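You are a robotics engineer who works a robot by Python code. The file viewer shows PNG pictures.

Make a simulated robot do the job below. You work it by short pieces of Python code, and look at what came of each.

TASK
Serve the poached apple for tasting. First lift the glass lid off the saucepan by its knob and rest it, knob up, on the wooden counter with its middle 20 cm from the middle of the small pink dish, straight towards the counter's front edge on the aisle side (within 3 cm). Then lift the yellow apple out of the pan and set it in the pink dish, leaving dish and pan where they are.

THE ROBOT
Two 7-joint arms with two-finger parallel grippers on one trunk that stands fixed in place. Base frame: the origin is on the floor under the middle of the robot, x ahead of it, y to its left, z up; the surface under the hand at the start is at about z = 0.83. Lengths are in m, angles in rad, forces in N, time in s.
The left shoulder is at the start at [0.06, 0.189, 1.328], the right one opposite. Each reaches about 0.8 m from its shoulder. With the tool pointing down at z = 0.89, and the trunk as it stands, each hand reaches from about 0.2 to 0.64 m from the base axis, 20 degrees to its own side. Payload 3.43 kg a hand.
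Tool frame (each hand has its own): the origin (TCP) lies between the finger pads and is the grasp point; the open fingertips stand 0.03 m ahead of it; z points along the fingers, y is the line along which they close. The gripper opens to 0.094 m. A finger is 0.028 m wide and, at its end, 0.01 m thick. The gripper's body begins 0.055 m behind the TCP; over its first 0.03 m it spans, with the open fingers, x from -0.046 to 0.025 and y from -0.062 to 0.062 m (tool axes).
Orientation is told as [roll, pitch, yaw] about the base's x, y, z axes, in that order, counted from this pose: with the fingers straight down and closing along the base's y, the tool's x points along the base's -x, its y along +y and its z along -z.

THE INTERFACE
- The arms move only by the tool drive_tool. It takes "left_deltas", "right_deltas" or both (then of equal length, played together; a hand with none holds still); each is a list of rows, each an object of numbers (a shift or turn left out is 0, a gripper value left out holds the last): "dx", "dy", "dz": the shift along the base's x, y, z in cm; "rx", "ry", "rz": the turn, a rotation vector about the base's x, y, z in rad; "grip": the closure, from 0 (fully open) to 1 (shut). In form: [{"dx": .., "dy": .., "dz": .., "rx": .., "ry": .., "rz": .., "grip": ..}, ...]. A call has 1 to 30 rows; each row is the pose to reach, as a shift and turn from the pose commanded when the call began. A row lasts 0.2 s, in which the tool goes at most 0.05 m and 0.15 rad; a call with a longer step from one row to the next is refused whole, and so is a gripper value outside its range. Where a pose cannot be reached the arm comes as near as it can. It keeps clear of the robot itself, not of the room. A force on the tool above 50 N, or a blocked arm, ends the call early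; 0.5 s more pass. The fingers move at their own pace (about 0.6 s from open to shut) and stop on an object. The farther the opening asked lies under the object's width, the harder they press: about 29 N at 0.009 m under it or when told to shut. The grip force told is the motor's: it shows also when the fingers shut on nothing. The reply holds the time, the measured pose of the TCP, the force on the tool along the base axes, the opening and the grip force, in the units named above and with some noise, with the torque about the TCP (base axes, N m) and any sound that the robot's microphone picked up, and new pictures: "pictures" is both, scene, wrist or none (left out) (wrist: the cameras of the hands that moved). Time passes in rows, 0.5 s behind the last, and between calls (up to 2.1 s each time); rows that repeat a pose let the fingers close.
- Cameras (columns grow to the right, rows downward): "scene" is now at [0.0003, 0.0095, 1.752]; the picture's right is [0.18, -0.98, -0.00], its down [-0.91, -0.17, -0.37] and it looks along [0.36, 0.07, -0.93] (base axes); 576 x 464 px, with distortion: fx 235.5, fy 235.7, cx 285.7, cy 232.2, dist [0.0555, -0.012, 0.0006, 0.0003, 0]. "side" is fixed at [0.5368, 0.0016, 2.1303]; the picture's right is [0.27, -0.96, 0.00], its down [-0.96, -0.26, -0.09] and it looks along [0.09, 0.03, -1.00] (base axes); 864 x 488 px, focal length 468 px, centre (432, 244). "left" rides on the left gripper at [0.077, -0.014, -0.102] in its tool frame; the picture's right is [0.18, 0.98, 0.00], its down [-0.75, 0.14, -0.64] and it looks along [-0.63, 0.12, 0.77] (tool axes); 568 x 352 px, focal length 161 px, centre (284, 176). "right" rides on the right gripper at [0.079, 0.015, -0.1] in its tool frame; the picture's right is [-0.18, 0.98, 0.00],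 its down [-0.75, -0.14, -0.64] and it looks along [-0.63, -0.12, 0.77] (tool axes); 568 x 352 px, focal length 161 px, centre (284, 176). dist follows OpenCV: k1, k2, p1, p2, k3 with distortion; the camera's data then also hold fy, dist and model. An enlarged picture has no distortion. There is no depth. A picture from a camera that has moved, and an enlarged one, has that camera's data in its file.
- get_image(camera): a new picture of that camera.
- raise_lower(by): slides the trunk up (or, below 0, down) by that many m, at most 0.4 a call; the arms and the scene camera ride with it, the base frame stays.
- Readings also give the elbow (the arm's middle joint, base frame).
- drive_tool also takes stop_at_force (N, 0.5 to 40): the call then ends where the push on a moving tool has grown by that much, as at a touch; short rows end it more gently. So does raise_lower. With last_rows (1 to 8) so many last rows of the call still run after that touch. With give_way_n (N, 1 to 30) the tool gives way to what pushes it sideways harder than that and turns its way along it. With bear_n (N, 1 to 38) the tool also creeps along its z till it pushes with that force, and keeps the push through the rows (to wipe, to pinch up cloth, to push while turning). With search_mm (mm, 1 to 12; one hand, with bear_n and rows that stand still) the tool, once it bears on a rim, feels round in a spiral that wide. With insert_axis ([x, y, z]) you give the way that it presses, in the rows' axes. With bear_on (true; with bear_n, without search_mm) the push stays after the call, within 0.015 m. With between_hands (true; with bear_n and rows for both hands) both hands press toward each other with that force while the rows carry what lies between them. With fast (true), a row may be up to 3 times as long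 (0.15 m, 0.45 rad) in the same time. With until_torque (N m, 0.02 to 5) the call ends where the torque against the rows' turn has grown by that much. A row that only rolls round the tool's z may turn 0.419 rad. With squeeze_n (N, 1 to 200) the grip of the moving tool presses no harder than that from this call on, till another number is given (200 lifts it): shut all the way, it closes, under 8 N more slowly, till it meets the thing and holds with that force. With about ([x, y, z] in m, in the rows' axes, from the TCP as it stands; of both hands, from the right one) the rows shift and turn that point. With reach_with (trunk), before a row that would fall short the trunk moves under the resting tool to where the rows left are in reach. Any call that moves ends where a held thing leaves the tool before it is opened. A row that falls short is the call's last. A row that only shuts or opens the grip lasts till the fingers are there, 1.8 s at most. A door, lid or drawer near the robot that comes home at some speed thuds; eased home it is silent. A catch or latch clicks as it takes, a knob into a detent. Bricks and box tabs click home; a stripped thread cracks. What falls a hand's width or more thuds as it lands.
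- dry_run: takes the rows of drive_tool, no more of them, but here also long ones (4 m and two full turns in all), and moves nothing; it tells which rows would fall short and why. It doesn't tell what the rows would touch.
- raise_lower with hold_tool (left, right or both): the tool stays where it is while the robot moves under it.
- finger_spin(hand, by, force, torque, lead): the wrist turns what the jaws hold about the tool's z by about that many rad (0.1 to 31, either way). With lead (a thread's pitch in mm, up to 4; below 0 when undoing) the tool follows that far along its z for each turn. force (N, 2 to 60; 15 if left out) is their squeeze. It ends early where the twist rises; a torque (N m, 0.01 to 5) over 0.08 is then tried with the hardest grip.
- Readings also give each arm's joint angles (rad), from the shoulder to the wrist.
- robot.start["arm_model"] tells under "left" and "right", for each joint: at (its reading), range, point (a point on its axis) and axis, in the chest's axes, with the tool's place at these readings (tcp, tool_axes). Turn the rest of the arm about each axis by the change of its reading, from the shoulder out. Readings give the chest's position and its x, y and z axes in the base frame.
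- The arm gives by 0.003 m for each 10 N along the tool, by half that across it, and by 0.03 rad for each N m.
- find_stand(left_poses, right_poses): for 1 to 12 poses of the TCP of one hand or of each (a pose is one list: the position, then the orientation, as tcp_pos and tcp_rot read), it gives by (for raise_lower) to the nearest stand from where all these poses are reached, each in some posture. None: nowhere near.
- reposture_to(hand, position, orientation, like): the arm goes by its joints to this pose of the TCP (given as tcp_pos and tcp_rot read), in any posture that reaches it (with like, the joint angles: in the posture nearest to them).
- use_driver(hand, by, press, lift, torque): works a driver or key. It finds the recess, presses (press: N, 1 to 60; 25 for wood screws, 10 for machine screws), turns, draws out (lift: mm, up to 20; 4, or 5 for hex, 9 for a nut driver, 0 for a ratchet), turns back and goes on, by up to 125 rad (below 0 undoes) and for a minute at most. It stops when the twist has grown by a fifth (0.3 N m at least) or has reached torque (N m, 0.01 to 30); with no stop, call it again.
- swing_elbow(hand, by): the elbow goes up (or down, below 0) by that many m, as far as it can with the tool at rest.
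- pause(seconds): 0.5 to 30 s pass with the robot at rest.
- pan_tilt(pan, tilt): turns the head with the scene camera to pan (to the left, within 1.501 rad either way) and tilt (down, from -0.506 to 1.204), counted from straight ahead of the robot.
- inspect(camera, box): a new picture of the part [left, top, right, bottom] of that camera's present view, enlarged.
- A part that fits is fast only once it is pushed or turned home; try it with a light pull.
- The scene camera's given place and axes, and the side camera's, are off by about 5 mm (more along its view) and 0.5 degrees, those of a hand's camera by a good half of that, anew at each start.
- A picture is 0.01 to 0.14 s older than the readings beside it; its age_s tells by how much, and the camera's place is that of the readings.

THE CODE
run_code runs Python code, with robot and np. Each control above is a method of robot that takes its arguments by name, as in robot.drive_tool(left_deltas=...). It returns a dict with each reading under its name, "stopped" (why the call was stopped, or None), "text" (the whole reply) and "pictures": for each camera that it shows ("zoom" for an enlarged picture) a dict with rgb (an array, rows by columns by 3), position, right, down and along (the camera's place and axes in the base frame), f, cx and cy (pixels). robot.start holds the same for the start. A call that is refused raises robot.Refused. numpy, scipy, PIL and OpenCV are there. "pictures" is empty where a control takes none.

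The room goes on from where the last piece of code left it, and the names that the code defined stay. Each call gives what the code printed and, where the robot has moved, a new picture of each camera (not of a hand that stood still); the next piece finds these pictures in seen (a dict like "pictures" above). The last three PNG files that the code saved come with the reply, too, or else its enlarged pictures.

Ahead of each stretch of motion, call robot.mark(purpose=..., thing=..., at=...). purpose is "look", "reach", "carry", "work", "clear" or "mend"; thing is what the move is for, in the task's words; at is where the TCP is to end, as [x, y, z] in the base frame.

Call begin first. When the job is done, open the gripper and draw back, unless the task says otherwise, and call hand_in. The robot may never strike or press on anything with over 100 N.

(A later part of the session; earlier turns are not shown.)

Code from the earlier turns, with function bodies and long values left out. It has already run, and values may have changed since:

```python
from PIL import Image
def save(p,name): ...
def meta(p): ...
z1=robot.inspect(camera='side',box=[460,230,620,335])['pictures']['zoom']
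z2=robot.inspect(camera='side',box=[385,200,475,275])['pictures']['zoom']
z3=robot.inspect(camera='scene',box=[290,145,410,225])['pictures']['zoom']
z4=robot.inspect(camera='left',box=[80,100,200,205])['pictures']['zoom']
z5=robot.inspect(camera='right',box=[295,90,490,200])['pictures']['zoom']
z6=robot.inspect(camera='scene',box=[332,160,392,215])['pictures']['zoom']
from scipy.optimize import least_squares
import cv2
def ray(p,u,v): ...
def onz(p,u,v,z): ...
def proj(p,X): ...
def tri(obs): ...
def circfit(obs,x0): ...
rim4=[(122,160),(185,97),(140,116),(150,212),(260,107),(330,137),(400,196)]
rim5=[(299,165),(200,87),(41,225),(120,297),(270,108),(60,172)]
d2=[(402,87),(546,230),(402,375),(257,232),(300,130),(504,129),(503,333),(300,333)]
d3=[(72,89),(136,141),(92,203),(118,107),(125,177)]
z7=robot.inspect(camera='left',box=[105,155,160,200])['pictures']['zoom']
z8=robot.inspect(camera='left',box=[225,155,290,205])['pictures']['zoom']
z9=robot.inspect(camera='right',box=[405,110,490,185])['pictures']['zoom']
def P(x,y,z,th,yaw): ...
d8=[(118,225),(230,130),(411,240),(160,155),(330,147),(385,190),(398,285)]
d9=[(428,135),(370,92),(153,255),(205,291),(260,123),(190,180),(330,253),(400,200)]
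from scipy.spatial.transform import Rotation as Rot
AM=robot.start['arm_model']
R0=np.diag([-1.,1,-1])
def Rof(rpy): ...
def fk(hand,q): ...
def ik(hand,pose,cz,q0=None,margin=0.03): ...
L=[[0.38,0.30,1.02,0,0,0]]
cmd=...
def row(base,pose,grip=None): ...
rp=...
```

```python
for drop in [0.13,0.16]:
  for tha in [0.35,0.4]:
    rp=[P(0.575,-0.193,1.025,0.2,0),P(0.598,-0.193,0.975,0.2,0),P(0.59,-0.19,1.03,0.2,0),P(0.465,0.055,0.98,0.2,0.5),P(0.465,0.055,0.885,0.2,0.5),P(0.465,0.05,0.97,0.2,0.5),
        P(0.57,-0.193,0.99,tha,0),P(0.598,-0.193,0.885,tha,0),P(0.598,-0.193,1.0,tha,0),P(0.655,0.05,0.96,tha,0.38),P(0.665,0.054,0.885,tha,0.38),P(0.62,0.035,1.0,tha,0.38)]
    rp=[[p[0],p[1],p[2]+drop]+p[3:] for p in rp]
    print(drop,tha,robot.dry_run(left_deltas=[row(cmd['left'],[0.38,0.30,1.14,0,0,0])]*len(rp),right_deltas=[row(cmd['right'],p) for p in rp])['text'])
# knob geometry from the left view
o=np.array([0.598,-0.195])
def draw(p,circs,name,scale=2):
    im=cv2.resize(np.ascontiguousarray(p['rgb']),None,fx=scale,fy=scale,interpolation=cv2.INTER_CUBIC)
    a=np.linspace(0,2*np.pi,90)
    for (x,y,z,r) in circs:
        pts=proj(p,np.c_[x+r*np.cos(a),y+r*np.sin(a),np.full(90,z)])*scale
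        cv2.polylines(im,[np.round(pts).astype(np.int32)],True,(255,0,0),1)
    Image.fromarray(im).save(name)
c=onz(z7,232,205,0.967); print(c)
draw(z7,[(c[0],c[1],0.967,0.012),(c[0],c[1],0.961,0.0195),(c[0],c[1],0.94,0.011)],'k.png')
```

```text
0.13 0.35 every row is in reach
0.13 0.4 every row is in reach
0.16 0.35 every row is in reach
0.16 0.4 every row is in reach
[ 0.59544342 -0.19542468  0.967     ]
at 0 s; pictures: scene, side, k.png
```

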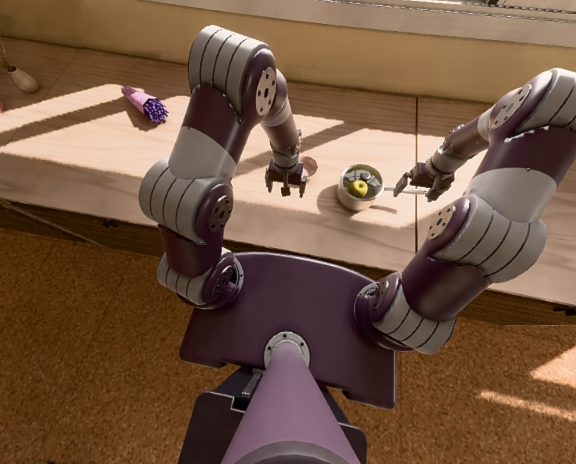

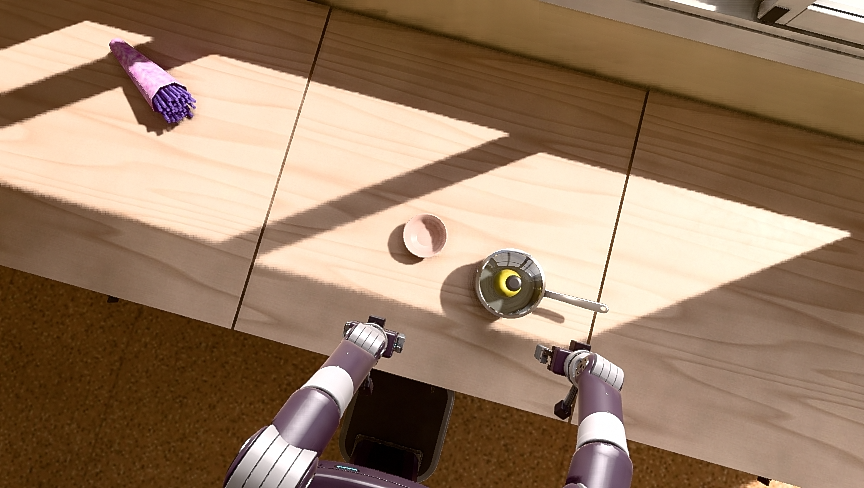

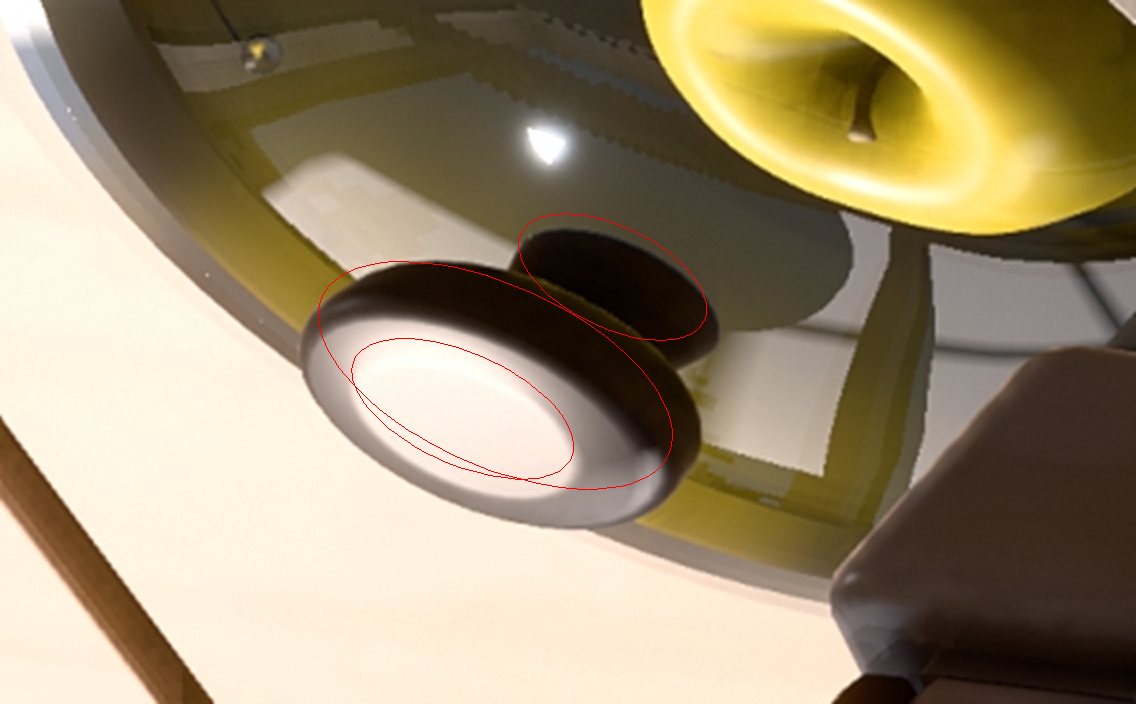

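```python
from scipy.interpolate import PchipInterpolator
def path(start,wps,n=None,vmax=0.04,wmax=0.11):
    W=np.array([list(start)]+[list(w) for w in wps],float)
    seg=np.maximum(np.linalg.norm(np.diff(W[:,:3],axis=0),axis=1)/vmax,np.linalg.norm(np.diff(W[:,3:],axis=0),axis=1)/wmax)
    s=np.r_[0,np.cumsum(np.maximum(seg,1e-6))]
    f=PchipInterpolator(s,W,axis=0)
    if n is None: n=max(2,int(np.ceil(s[-1]*1.3)))
    t=np.arange(1,n+1)/n
    e=0.5*t+0.5*(3*t*t-2*t**3)
    return f(e*s[-1])
def brief(r,h='right'):
    print('stopped',r['stopped'],'t',r['time_s'],{k:r[f'{h}_{k}'] for k in ['tcp_pos','tcp_rot','wrist_force','torque','opening','grasp_force']},'chest',r.get('chest position'))
def go(hand,wps,n=None,grip=None,vmax=0.04,extra=None,**kw):
    ps=path(cmd[hand],wps,n,vmax)
    rows=[row(cmd[hand],p,grip) for p in ps]
    if extra: rows+= [row(cmd[hand],ps[-1],g) for g in extra]
    r=robot.drive_tool(**{hand+'_deltas':rows},**kw)
    if r['stopped']: cmd[hand]=np.r_[r[hand+'_tcp_pos'],r[hand+'_tcp_rot']]
    else: cmd[hand]=np.array(ps[-1])
    brief(r,hand); return r
robot.mark(purpose='reach',thing='knob of the glass lid',at=[0.596,-0.194,0.977])
pr=path(cmd['right'],[P(0.584,-0.194,1.15,0.2,0)],n=7); pl=path(cmd['left'],[[0.38,0.30,1.15,0,0,0]],n=7)
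r=robot.drive_tool(left_deltas=[row(cmd['left'],p) for p in pl],right_deltas=[row(cmd['right'],p,0.25) for p in pr])
cmd['right']=pr[-1].copy(); cmd['left']=pl[-1].copy(); brief(r); brief(r,'left')
if not r['stopped']:
    a=robot.get_image(camera='right')['pictures']['right']
    r=robot.raise_lower(by=-0.13); brief(r); brief(r,'left')
    cmd['right'][2]-=0.13; cmd['left'][2]-=0.13
```

```text
stopped None t 2.6 {'tcp_pos': [0.5833, -0.1919, 1.1517], 'tcp_rot': [0.0, -0.195, -0.005], 'wrist_force': [1.0, -0.7, 0.0], 'torque': [0.01, 0.01, 0.01], 'opening': 0.071, 'grasp_force': 0.1} chest [0.0023, 0.0007, 1.3271]
stopped None t 2.6 {'tcp_pos': [0.38, 0.2999, 1.151], 'tcp_rot': [-0.001, 0.003, -0.001], 'wrist_force': [1.1, 0.0, -0.1], 'torque': [0.02, 0.03, 0.02], 'opening': 0.0941, 'grasp_force': 0.1} chest [0.0023, 0.0007, 1.3271]
stopped None t 4.8 {'tcp_pos': [0.5838, -0.1929, 1.0216], 'tcp_rot': [0.0, -0.195, -0.005], 'wrist_force': [0.4, -0.4, 0.0], 'torque': [-0.01, 0.0, 0.03], 'opening': 0.071, 'grasp_force': 0.1} chest [0.0028, -0.0003, 1.198]
stopped None t 4.8 {'tcp_pos': [0.3797, 0.3008, 1.0219], 'tcp_rot': [-0.001, 0.003, -0.001], 'wrist_force': [0.7, -0.6, 0.1], 'torque': [0.02, 0.03, -0.06], 'opening': 0.0941, 'grasp_force': 0.0} chest [0.0028, -0.0003, 1.198]
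at 5 s; pictures: scene, right, left, side
```

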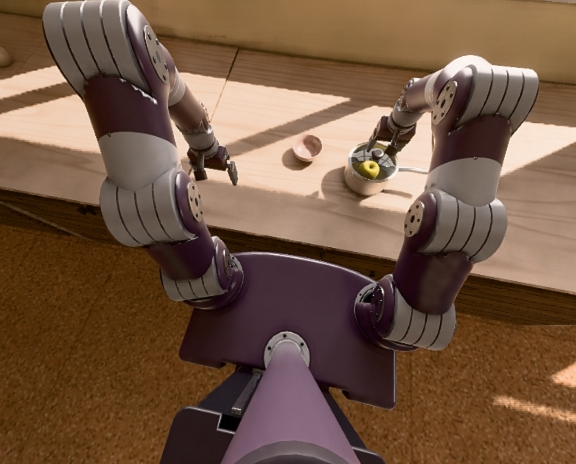

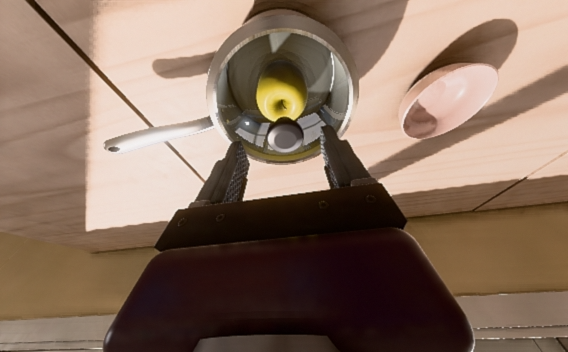

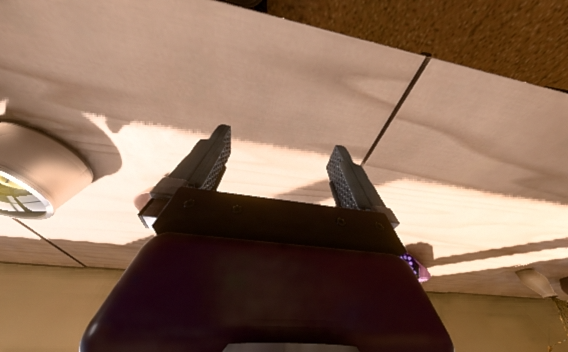

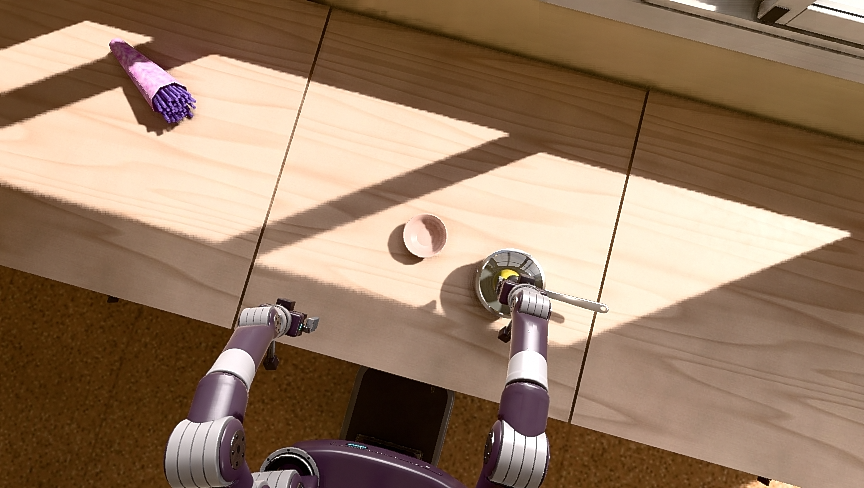

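```python
b=seen['right']; print(meta(b)); print(meta(a))
y1=robot.inspect(camera='right',box=[190,0,380,175])['pictures']['zoom']; print(meta(y1)); save(y1,'y1.png')
y2=robot.inspect(camera='right',box=[240,50,330,160])['pictures']['zoom']; print(meta(y2)); save(y2,'y2.png')
y3=robot.inspect(camera='right',box=[385,50,510,150])['pictures']['zoom']; print(meta(y3)); save(y3,'y3.png')
```

```text
{'position': array([ 0.4866, -0.1773,  1.1034]), 'right': array([0.1828, 0.9825, 0.0367]), 'down': array([ 0.6116, -0.1429,  0.7781]), 'along': array([ 0.7698, -0.1197, -0.627 ]), 'f': 161.3, 'cx': 284.0, 'cy': 176.0, 'age_s': 0.052, 'rgb': (352, 568, 3)}
{'position': array([ 0.4858, -0.1774,  1.2349]), 'right': array([0.1861, 0.9819, 0.0358]), 'down': array([ 0.613 , -0.1445,  0.7767]), 'along': array([ 0.7679, -0.1226, -0.6288]), 'f': 161.3, 'cx': 284.0, 'cy': 176.0, 'age_s': 0.051, 'rgb': (352, 568, 3)}
{'position': array([ 0.4866, -0.1773,  1.1034]), 'right': array([0.1828, 0.9825, 0.0367]), 'down': array([ 0.6116, -0.1429,  0.7781]), 'along': array([ 0.7698, -0.1197, -0.627 ]), 'f': 324.5, 'cx': 282.0, 'cy': 354.0, 'age_s': 0.052, 'rgb': (352, 568, 3)}
{'position': array([ 0.4866, -0.1773,  1.1034]), 'right': array([0.1828, 0.9825, 0.0367]), 'down': array([ 0.6116, -0.1429,  0.7781]), 'along': array([ 0.7698, -0.1197, -0.627 ]), 'f': 516.3, 'cx': 280.8, 'cy': 403.2, 'age_s': 0.052, 'rgb': (352, 568, 3)}
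{'position': array([ 0.4866, -0.1773,  1.1034]), 'right': array([0.1828, 0.9825, 0.0367]), 'down': array([ 0.6116, -0.1429,  0.7781]), 'along': array([ 0.7698, -0.1197, -0.627 ]), 'f': 567.9, 'cx': -291.5, 'cy': 443.5, 'age_s': 0.052, 'rgb': (352, 568, 3)}
at 5 s; pictures: y1.png, y2.png, y3.png
```

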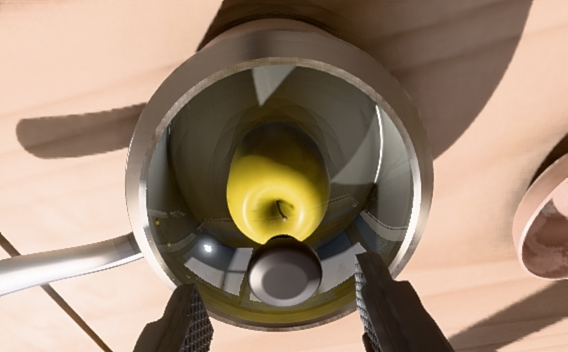

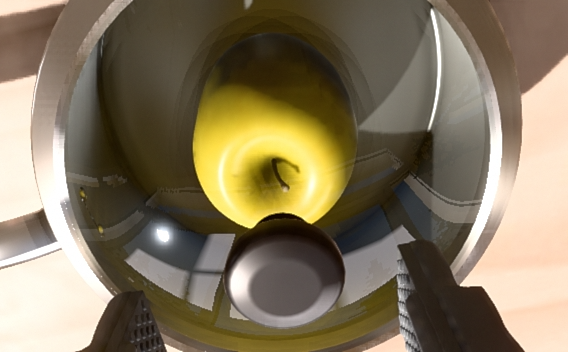

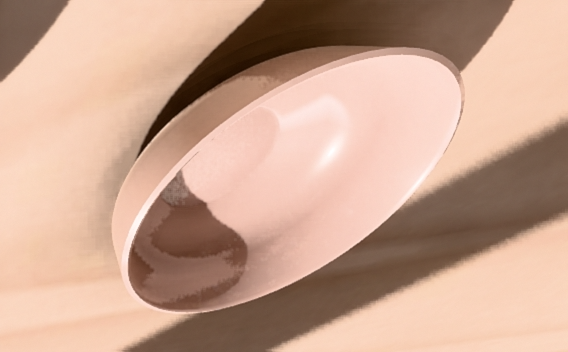

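```python
print('knob',tri([(y2,286,287),(z7,232,205)]),tri([(y2,286,287),(z1,311,247)]),tri([(y2,286,287),(z7,232,205),(z1,311,247),(z6,317,125)]))
for z in [0.962,0.965,0.968]: print(onz(y2,286,287,z))
print('stem tip',tri([(y2,285,189),(z7,431,68)]), tri([(y2,285,189),(z7,431,68),(z6,271,202)]))
ry1=[(125,190),(434,170),(275,30),(275,331),(160,80),(390,75),(150,265),(410,255)]
print('rim',circfit([(y1,ry1),(z5,rim5)],[0.6,-0.19,0.92,0.09]))
print('rim',circfit([(y1,ry1),(z5,rim5),(z4,rim4)],[0.6,-0.19,0.92,0.09]))
dy3=[(465,92),(410,47),(121,268),(185,313),(300,76),(200,145),(330,262),(420,186)]
print('dish',circfit([(y3,dy3),(z9,d9),(z8,d8)],[0.65,0.05,0.87,0.06]))
print('dish',circfit([(y3,dy3),(z9,d9)],[0.65,0.05,0.87,0.06]))
Image.fromarray(a['rgb'][0:176,190:474]).resize((1136,704),Image.BICUBIC).save('a.png')
draw(y1,[(0.595,-0.195,0.967,0.012),(0.595,-0.195,0.961,0.021),(0.595,-0.195,0.942,0.011),(0.595,-0.195,0.92,0.088)],'k.png')
```

```text
knob (array([ 0.59037338, -0.19008369,  0.97182205]), [0.0002, 0.0002]) (array([ 0.60420363, -0.19220378,  0.95482396]), [0.0005, 0.0005]) (array([ 0.6004203 , -0.19324671,  0.96606006]), [0.0047, 0.0051, 0.004, 0.0049])
[ 0.59841334 -0.19099343  0.962     ]
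[ 0.59604106 -0.19070291  0.965     ]
[ 0.59366879 -0.19041238  0.968     ]
stem tip (array([ 0.59795793, -0.1882817 ,  0.90043418]), [0.0007, 0.0007]) (array([ 0.60027248, -0.18972795,  0.90115655]), [0.0032, 0.0019, 0.005])
rim (array([ 0.59366062, -0.19158009,  0.91965324,  0.08880615]), array([-0.0004,  0.001 , -0.0008,  0.001 ,  0.0005, -0.0004,  0.0003,
       -0.0002, -0.0003,  0.0009,  0.0017, -0.0017, -0.0002, -0.0016]))
rim (array([ 0.5914721 , -0.19209809,  0.92336077,  0.08700087]), array([-0.0011,  0.0018, -0.0007,  0.0008,  0.0002,  0.0001, -0.0005,
        0.0006, -0.0003,  0.002 ,  0.0032, -0.0012,  0.0004,  0.0001,
        0.0004,  0.0005, -0.0005, -0.0021, -0.0006, -0.0009, -0.0024]))
dish (array([0.66108149, 0.05298073, 0.87295684, 0.0584742 ]), array([ 0.0014,  0.0013,  0.0008,  0.0008,  0.0005, -0.001 ,  0.0018,
        0.0016,  0.0009,  0.0036,  0.0012, -0.002 ,  0.0039,  0.0009,
       -0.0052, -0.0011,  0.0013, -0.004 ,  0.0011, -0.0035, -0.0039,
       -0.0032,  0.003 ]))
dish (array([0.66774546, 0.06337364, 0.86256776, 0.06115028]), array([ 0.0007,  0.0001,  0.0012,  0.002 , -0.0007, -0.0018,  0.0026,
        0.0017, -0.0006,  0.001 ,  0.0006, -0.0011,  0.0012, -0.0012,
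       -0.0045, -0.0012]))
at 5 s; pictures: a.png, k.png
```

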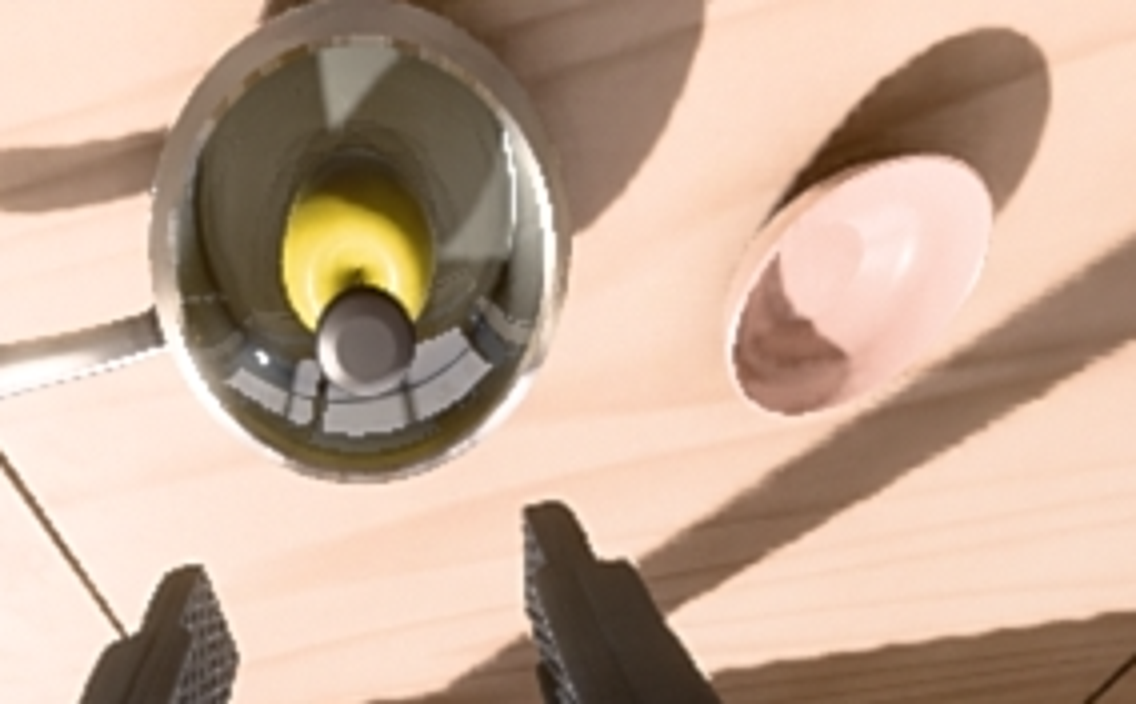

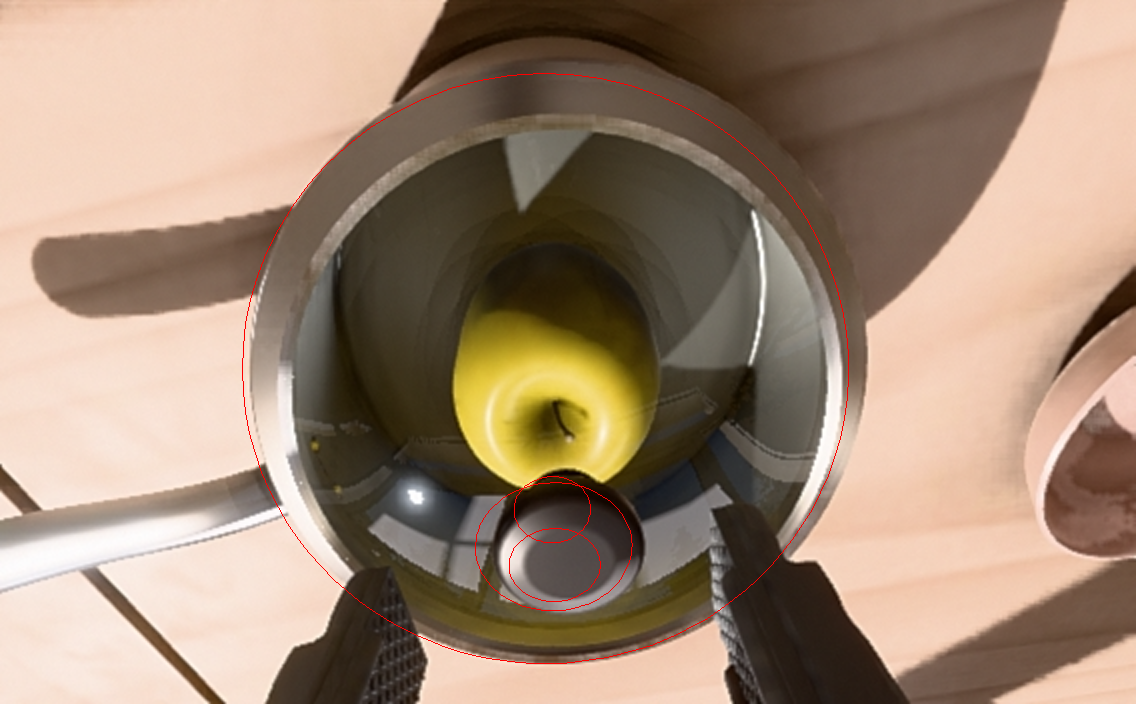

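```python
T=np.array(r['right_tcp_pos']);Rr=Rof(r['right_tcp_rot'])
for u,v in [(143,292),(398,246),(116,295),(428,241)]:
    o,d=ray(y2,u,v); o=Rr.T@(o-T); d=Rr.T@d
    print(np.round(o+d*(0.03-o[2])/d[2],4))
print('knob via a',tri([(y2,286,287),(a,190+366/4-0.4,345/4-0.4)]))
ra=[(190+u/4,v/4) for u,v in [(150,240),(571,235),(368,484),(200,90),(520,90),(220,410),(510,400)]]
print('rim',circfit([(y1,ry1),(a,ra),(z5,rim5)],[0.6,-0.19,0.92,0.09]))
```

```text
[ 0.019  -0.0346  0.03  ]
[0.0195 0.0353 0.03  ]
[ 0.0195 -0.0423  0.03  ]
[0.0195 0.043  0.03  ]
knob via a (array([ 0.59000234, -0.19102668,  0.97251427]), [0.0011, 0.0011])
rim (array([ 0.59250013, -0.19186759,  0.92103779,  0.08800061]), array([-0.0007,  0.0015, -0.001 ,  0.0014,  0.0002, -0.0003,  0.0001,
        0.0005,  0.001 ,  0.0008,  0.002 , -0.0004, -0.0005, -0.0024,
       -0.0032, -0.0002,  0.0011,  0.0023, -0.0011, -0.    , -0.0011]))
at 5 s; pictures: none, as the robot has not moved
```

```python
robot.mark(purpose='reach',thing='knob of the glass lid',at=[0.592,-0.192,0.979])
r=go('right',[P(0.592,-0.1925,0.978,0.2,0)],n=4,grip=0.25,extra=[0.25,1.0],squeeze_n=28)
y4=robot.inspect(camera='right',box=[215,80,355,200])['pictures']['zoom']; save(y4,'y4.png')
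y5=robot.inspect(camera='scene',box=[335,120,415,200])['pictures']['zoom']; save(y5,'y5.png')
```

```text
stopped None t 6.6 {'tcp_pos': [0.5916, -0.1902, 0.9806], 'tcp_rot': [0.0, -0.195, -0.005], 'wrist_force': [1.8, -0.4, 3.7], 'torque': [-0.11, 0.14, -0.02], 'opening': 0.0399, 'grasp_force': 28.8} chest [0.0028, -0.0001, 1.198]
at 7 s; pictures: scene, right, side, y4.png, y5.png
```

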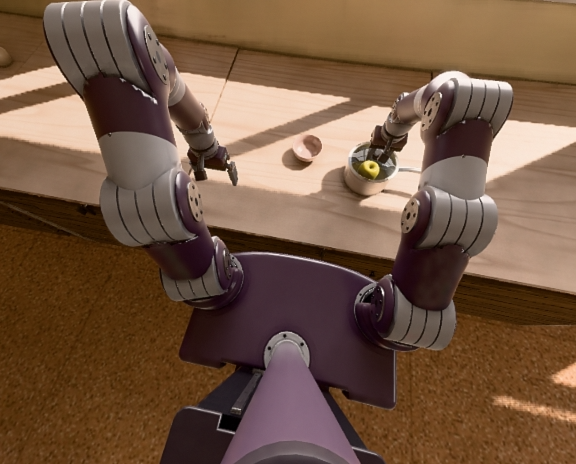

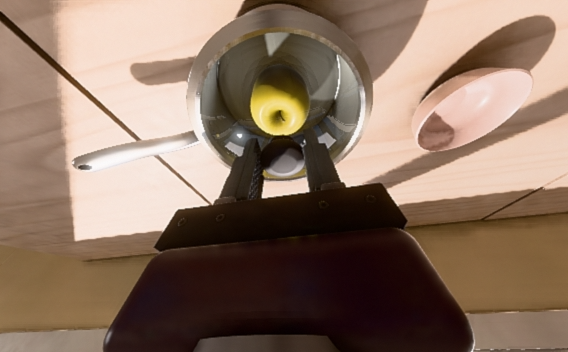

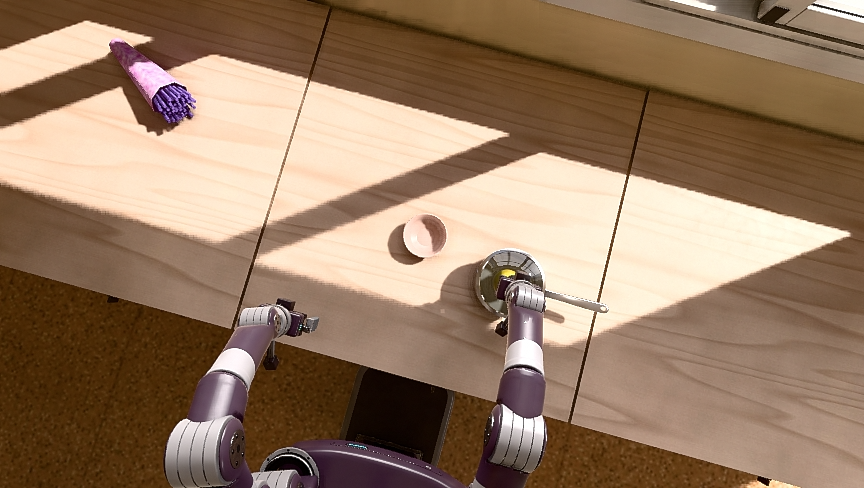

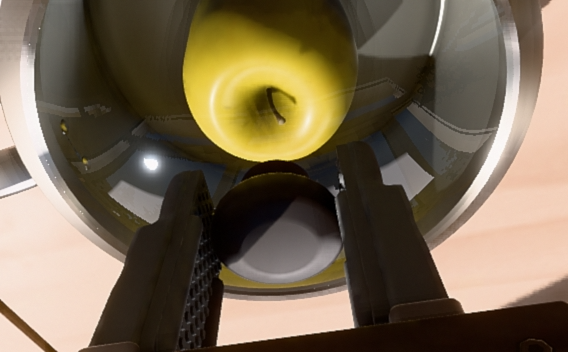

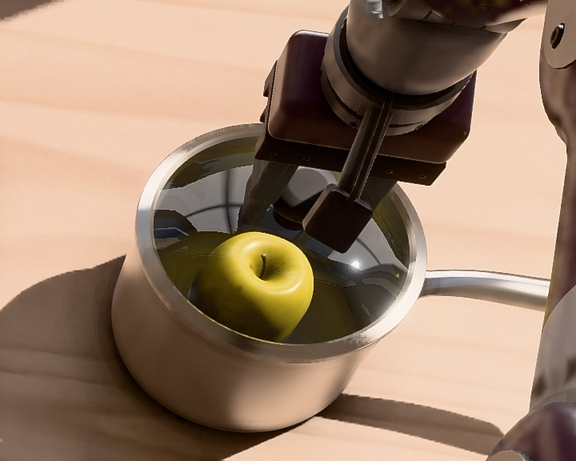

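```python
robot.mark(purpose='carry',thing='glass lid',at=[0.460,0.053,0.897])
r=go('right',[P(0.592,-0.192,1.008,0.2,0),P(0.575,-0.16,1.03,0.2,0.05),P(0.485,0.0,1.005,0.2,0.33),P(0.460,0.052,0.925,0.2,0.4)],n=16)
y6=robot.inspect(camera='scene',box=[255,115,415,245])['pictures']['zoom']; save(y6,'y6.png')
y7=robot.inspect(camera='side',box=[460,230,620,335])['pictures']['zoom']; save(y7,'y7.png')
y8=robot.inspect(camera='left',box=[0,30,200,230])['pictures']['zoom']; save(y8,'y8.png')
```

```text
stopped None t 10.4 {'tcp_pos': [0.459, 0.0534, 0.926], 'tcp_rot': [-0.001, -0.196, 0.4], 'wrist_force': [0.2, -0.1, -2.7], 'torque': [0.03, 0.01, 0.01], 'opening': 0.0398, 'grasp_force': 29.0} chest [0.0017, 0.0014, 1.1981]
at 10 s; pictures: scene, right, side, y6.png, y7.png, y8.png
```

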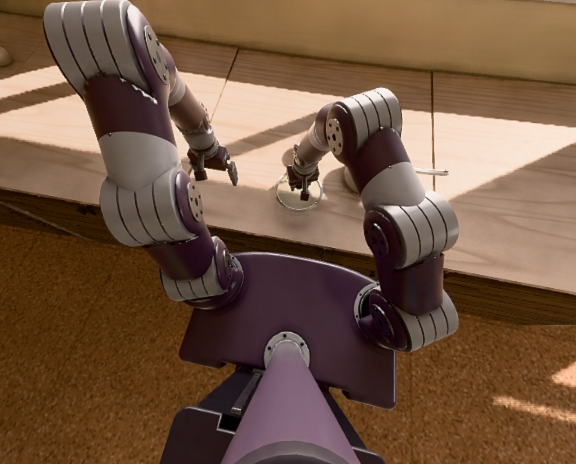

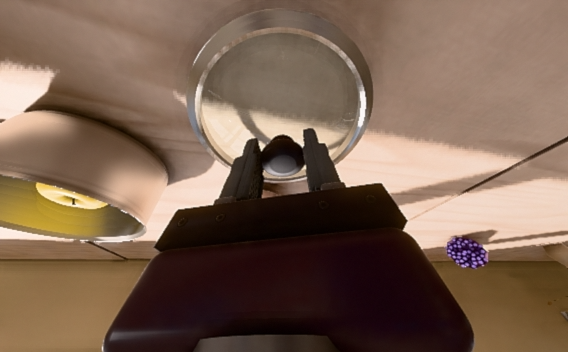

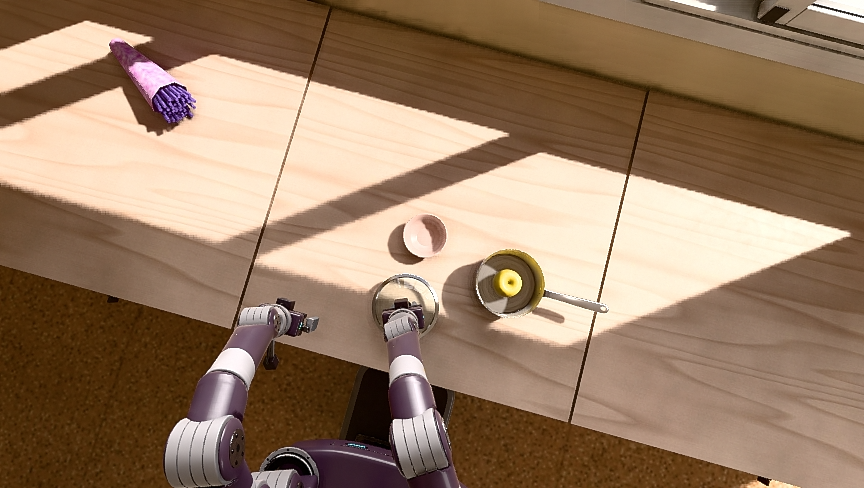

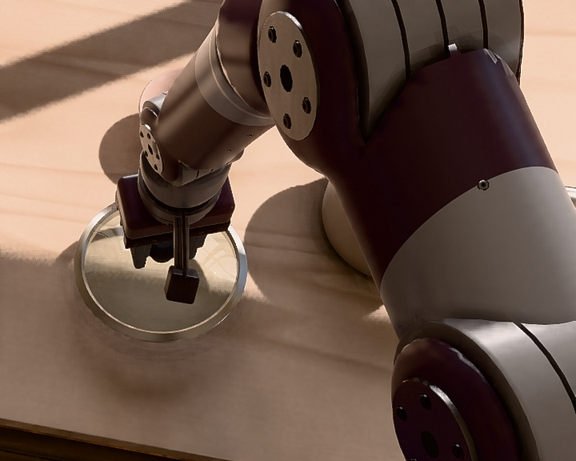

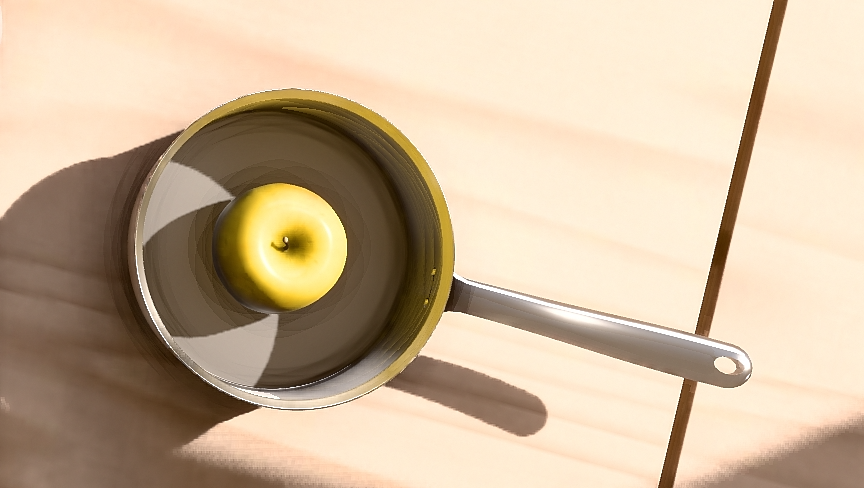

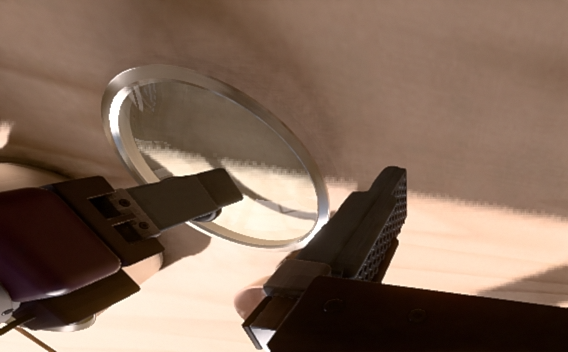

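```python
y9=robot.inspect(camera='side',box=[350,205,470,345])['pictures']['zoom']; save(y9,'y9.png'); print(meta(y9))
def fit_outline(p,c,rad,z,span=0.008,skip=None):
    g=cv2.GaussianBlur(np.asarray(p['rgb']).astype(np.float32),(0,0),0.8)
    from scipy.ndimage import map_coordinates
    pts=[]
    for t in np.linspace(0,2*np.pi,120,endpoint=False):
        rs=np.linspace(rad-span,rad+span,65)
        uv=proj(p,np.c_[c[0]+rs*np.cos(t),c[1]+rs*np.sin(t),np.full(65,z)])
        val=np.stack([map_coordinates(g[...,k],[uv[:,1]-0.5,uv[:,0]-0.5],order=1,mode='nearest') for k in range(3)],-1)
        d=np.linalg.norm(np.gradient(val,axis=0),axis=1)
        i=d.argmax(); pts.append([c[0]+rs[i]*np.cos(t),c[1]+rs[i]*np.sin(t)])
    pts=np.array(pts)
    s=least_squares(lambda x:np.hypot(pts[:,0]-x[0],pts[:,1]-x[1])-x[2],[c[0],c[1],rad],loss='cauchy',f_scale=0.0007)
    return np.round(s.x,4)
dd=fit_outline(y9,(0.668,0.057),0.06,0.872,0.005); ll=fit_outline(y9,(0.468,0.055),0.088,0.867,0.006); print(dd,ll,ll-dd)
draw(y9,[(dd[0],dd[1],0.872,dd[2]),(ll[0],ll[1],0.867,ll[2])],'k.png')
```

```text
{'position': array([5.3680e-01, 1.6000e-03, 2.1303e+00]), 'right': array([ 0.2659, -0.964 ,  0.    ]), 'down': array([-0.9597, -0.2647, -0.0947]), 'along': array([ 0.0913,  0.0252, -0.9955]), 'f': 1630.2, 'cx': 508.7, 'cy': 135.9, 'age_s': 0.047, 'rgb': (488, 864, 3)}
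[0.669  0.0581 0.0594] [0.4671 0.0521 0.085 ] [-0.2019 -0.006   0.0256]
at 10 s; pictures: y9.png, k.png
```

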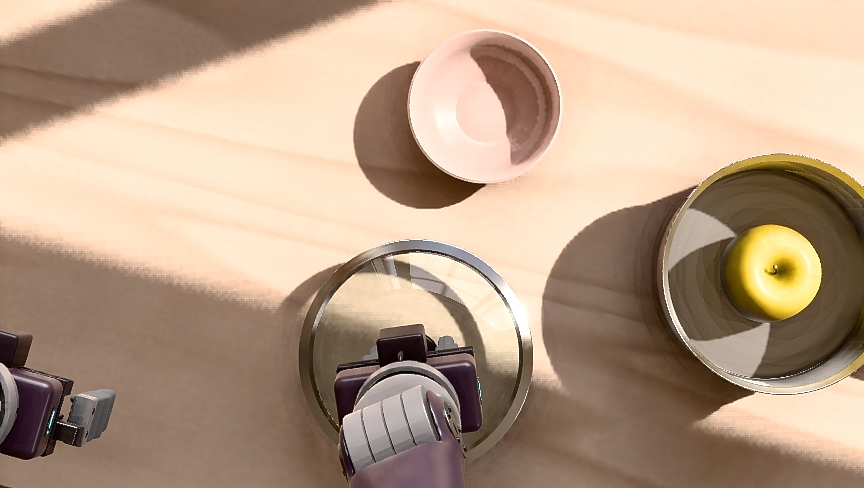

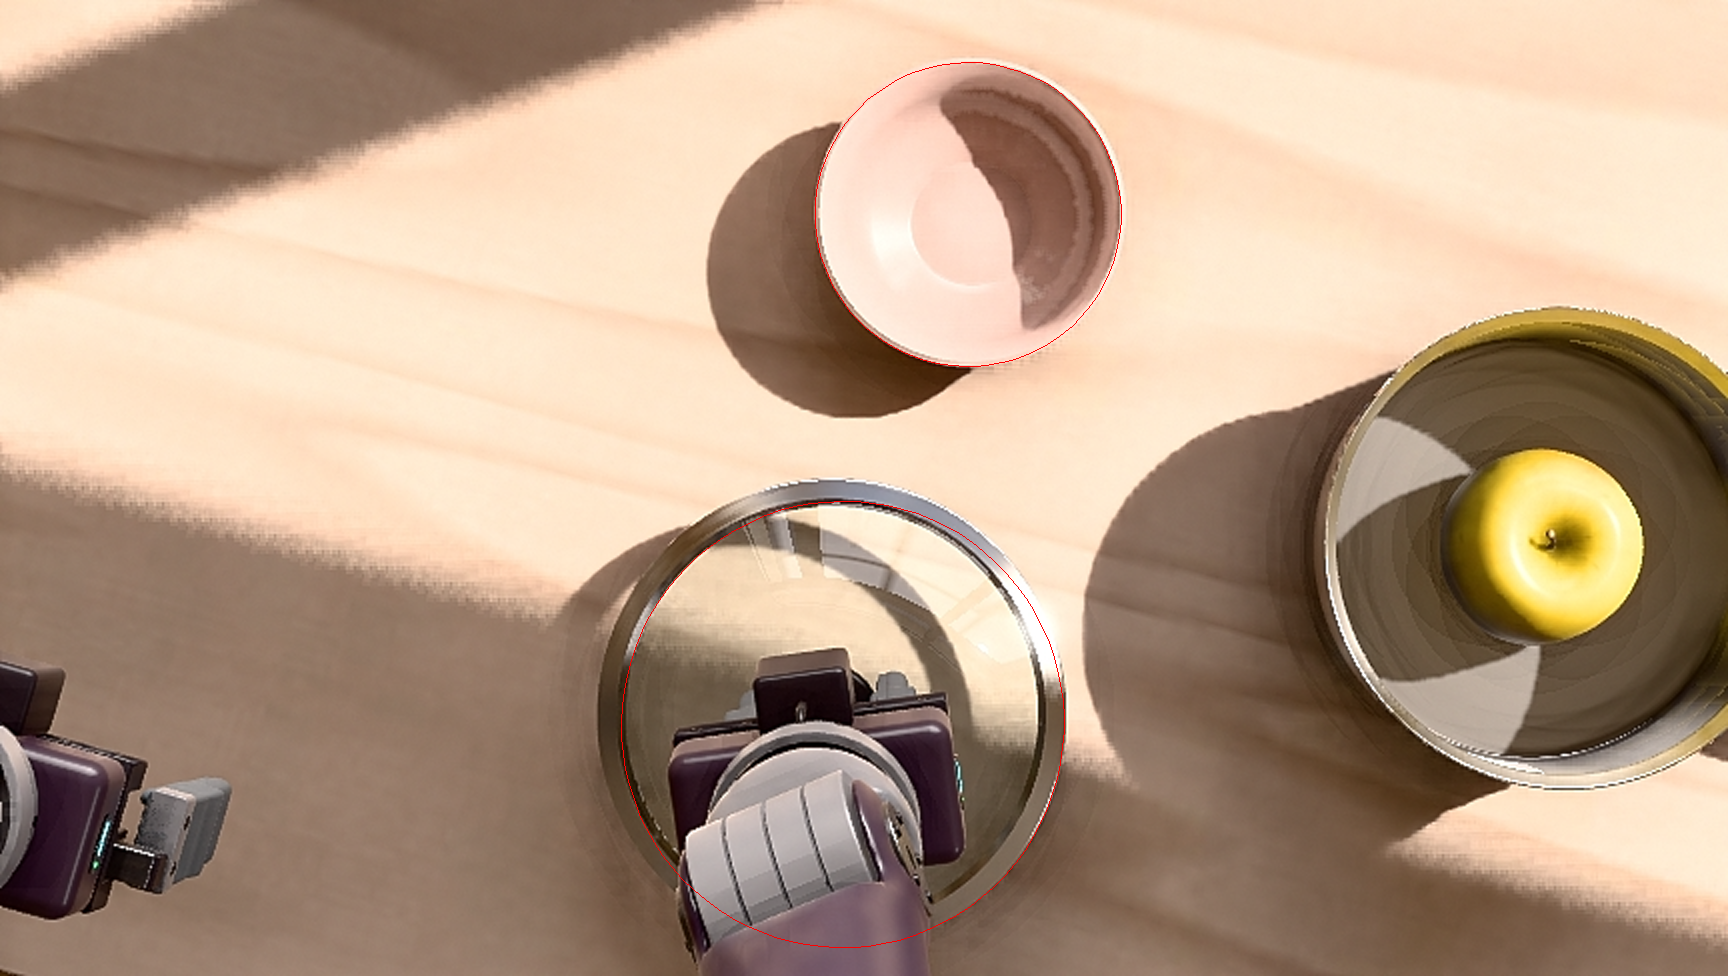

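```python
lc=onz(y9,416,356,0.867); print(lc,lc[:2]-dd[:2])
corr=np.clip(np.array([-0.2,0.0])-(lc[:2]-dd[:2]),-0.006,0.006); print(corr)
tx,ty=cmd['right'][0]+corr[0],cmd['right'][1]+corr[1]*0.5
robot.mark(purpose='carry',thing='glass lid',at=[float(tx),float(ty),0.895])
r=go('right',[P(tx,ty,0.905,0.2,0.4),P(tx,ty,0.880,0.2,0.4)],n=9,stop_at_force=4)
print(r['text'])
```

```text
[0.46990264 0.05707778 0.867     ] [-0.19909736 -0.00102222]
[-0.00090264  0.00102222]
stopped stopped in row 8 (right hand): the force on the tool changed by as much as was asked; the commanded pose now lies on the row's line, as far along as the tool got t 12.6 {'tcp_pos': [0.4598, 0.0546, 0.8943], 'tcp_rot': [-0.001, -0.196, 0.4], 'wrist_force': [-0.9, -0.5, -2.9], 'torque': [-0.01, 0.0, -0.01], 'opening': 0.0398, 'grasp_force': 29.2} chest [0.0018, 0.0014, 1.1981]
time_s: 12.6
left_tcp_pos: [0.3796, 0.3017, 1.0196]
left_tcp_rot: [-0.001, 0.003, -0.001]
left_wrist_force: [-0.2, 0.7, 0.0]
left_torque: [0.02, 0.01, 0.0]
left_opening: 0.0941
left_grasp_force: 0.2
left_joint angles: [0.339, 0.295, 0.424, 1.923, -0.002, 0.501, -0.339]
left_elbow: [0.2261, 0.2467, 1.4471]
right_tcp_pos: [0.4598, 0.0546, 0.8943]
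right_tcp_rot: [-0.001, -0.196, 0.4]
right_wrist_force: [-0.9, -0.5, -2.9]
right_torque: [-0.01, 0.0, -0.01]
right_opening: 0.0398
right_grasp_force: 29.2
right_joint angles: [-0.562, 0.836, 0.384, 1.48, -0.129, 0.246, 0.283]
right_elbow: [0.2958, -0.0399, 1.3276]
right joints allow a turn about the tool's z of: [2.618, -3.316]
trunk travel left (down, up): [-0.771, 0.219]
chest position: [0.0018, 0.0014, 1.1981]
chest axes: [[1.0, 0.0, -0.002], [0.0, 1.0, -0.0011], [0.002, 0.0011, 1.0]]
head pan, tilt: [0.187, 1.189]
stopped in row 8 (right hand): the force on the tool changed by as much as was asked; the commanded pose now lies on the row's line, as far along as the tool got
at 13 s; pictures: scene, right, side
```

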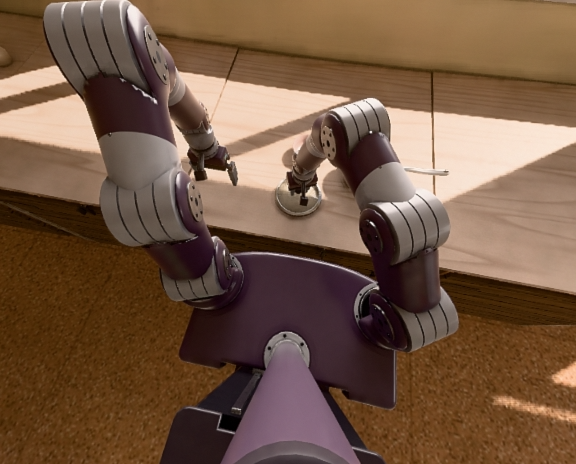

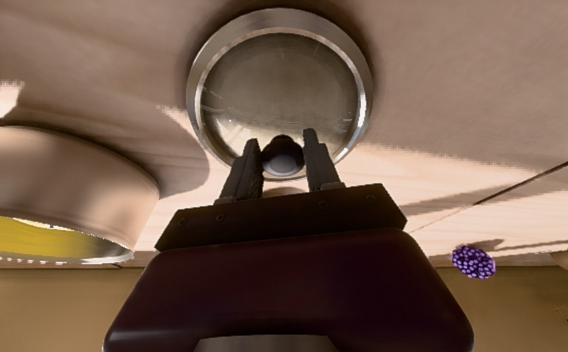

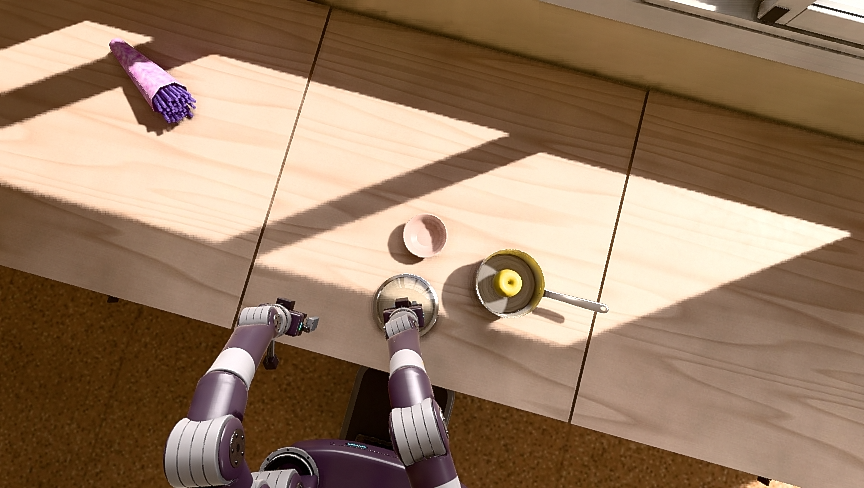

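```python
cmd['right']=np.array(P(tx,ty,0.8938,0.2,0.4))
robot.mark(purpose='clear',thing='glass lid',at=[float(tx),float(ty),0.935])
p0=cmd['right'].copy(); p0[2]-=0.001
r=robot.drive_tool(right_deltas=[row(cmd['right'],p0),row(cmd['right'],p0,0.3)]); cmd['right']=p0; brief(r)
if r['right_opening']>0.055:
    robot.mark(purpose='reach',thing='yellow apple',at=[0.588,-0.192,0.89])
    r=go('right',[P(tx-0.003,ty-0.002,0.93,0.2,0.39),P(0.50,-0.06,0.985,0.28,0.22),P(0.572,-0.192,0.98,0.35,0.0)],n=13,grip=0.0)
    x1=robot.inspect(camera='right',box=[205,20,365,190])['pictures']['zoom']; save(x1,'x1.png')
    x2=robot.inspect(camera='side',box=[350,205,470,345])['pictures']['zoom']; save(x2,'x2.png')
    x3=robot.inspect(camera='scene',box=[280,125,340,175])['pictures']['zoom']; save(x3,'x3.png')
```

```text
stopped None t 13.3 {'tcp_pos': [0.4591, 0.0551, 0.8933], 'tcp_rot': [0.001, -0.194, 0.4], 'wrist_force': [0.7, -0.5, -0.4], 'torque': [0.01, -0.02, 0.01], 'opening': 0.0661, 'grasp_force': 0.0} chest [0.0014, 0.0014, 1.1982]
stopped None t 16.3 {'tcp_pos': [0.5716, -0.1903, 0.9812], 'tcp_rot': [0.001, -0.345, 0.004], 'wrist_force': [0.0, -1.5, -0.4], 'torque': [0.02, -0.03, 0.01], 'opening': 0.0941, 'grasp_force': 0.0} chest [0.0022, -0.0005, 1.1984]
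at 16 s; pictures: scene, right, side, x1.png, x2.png, x3.png
```

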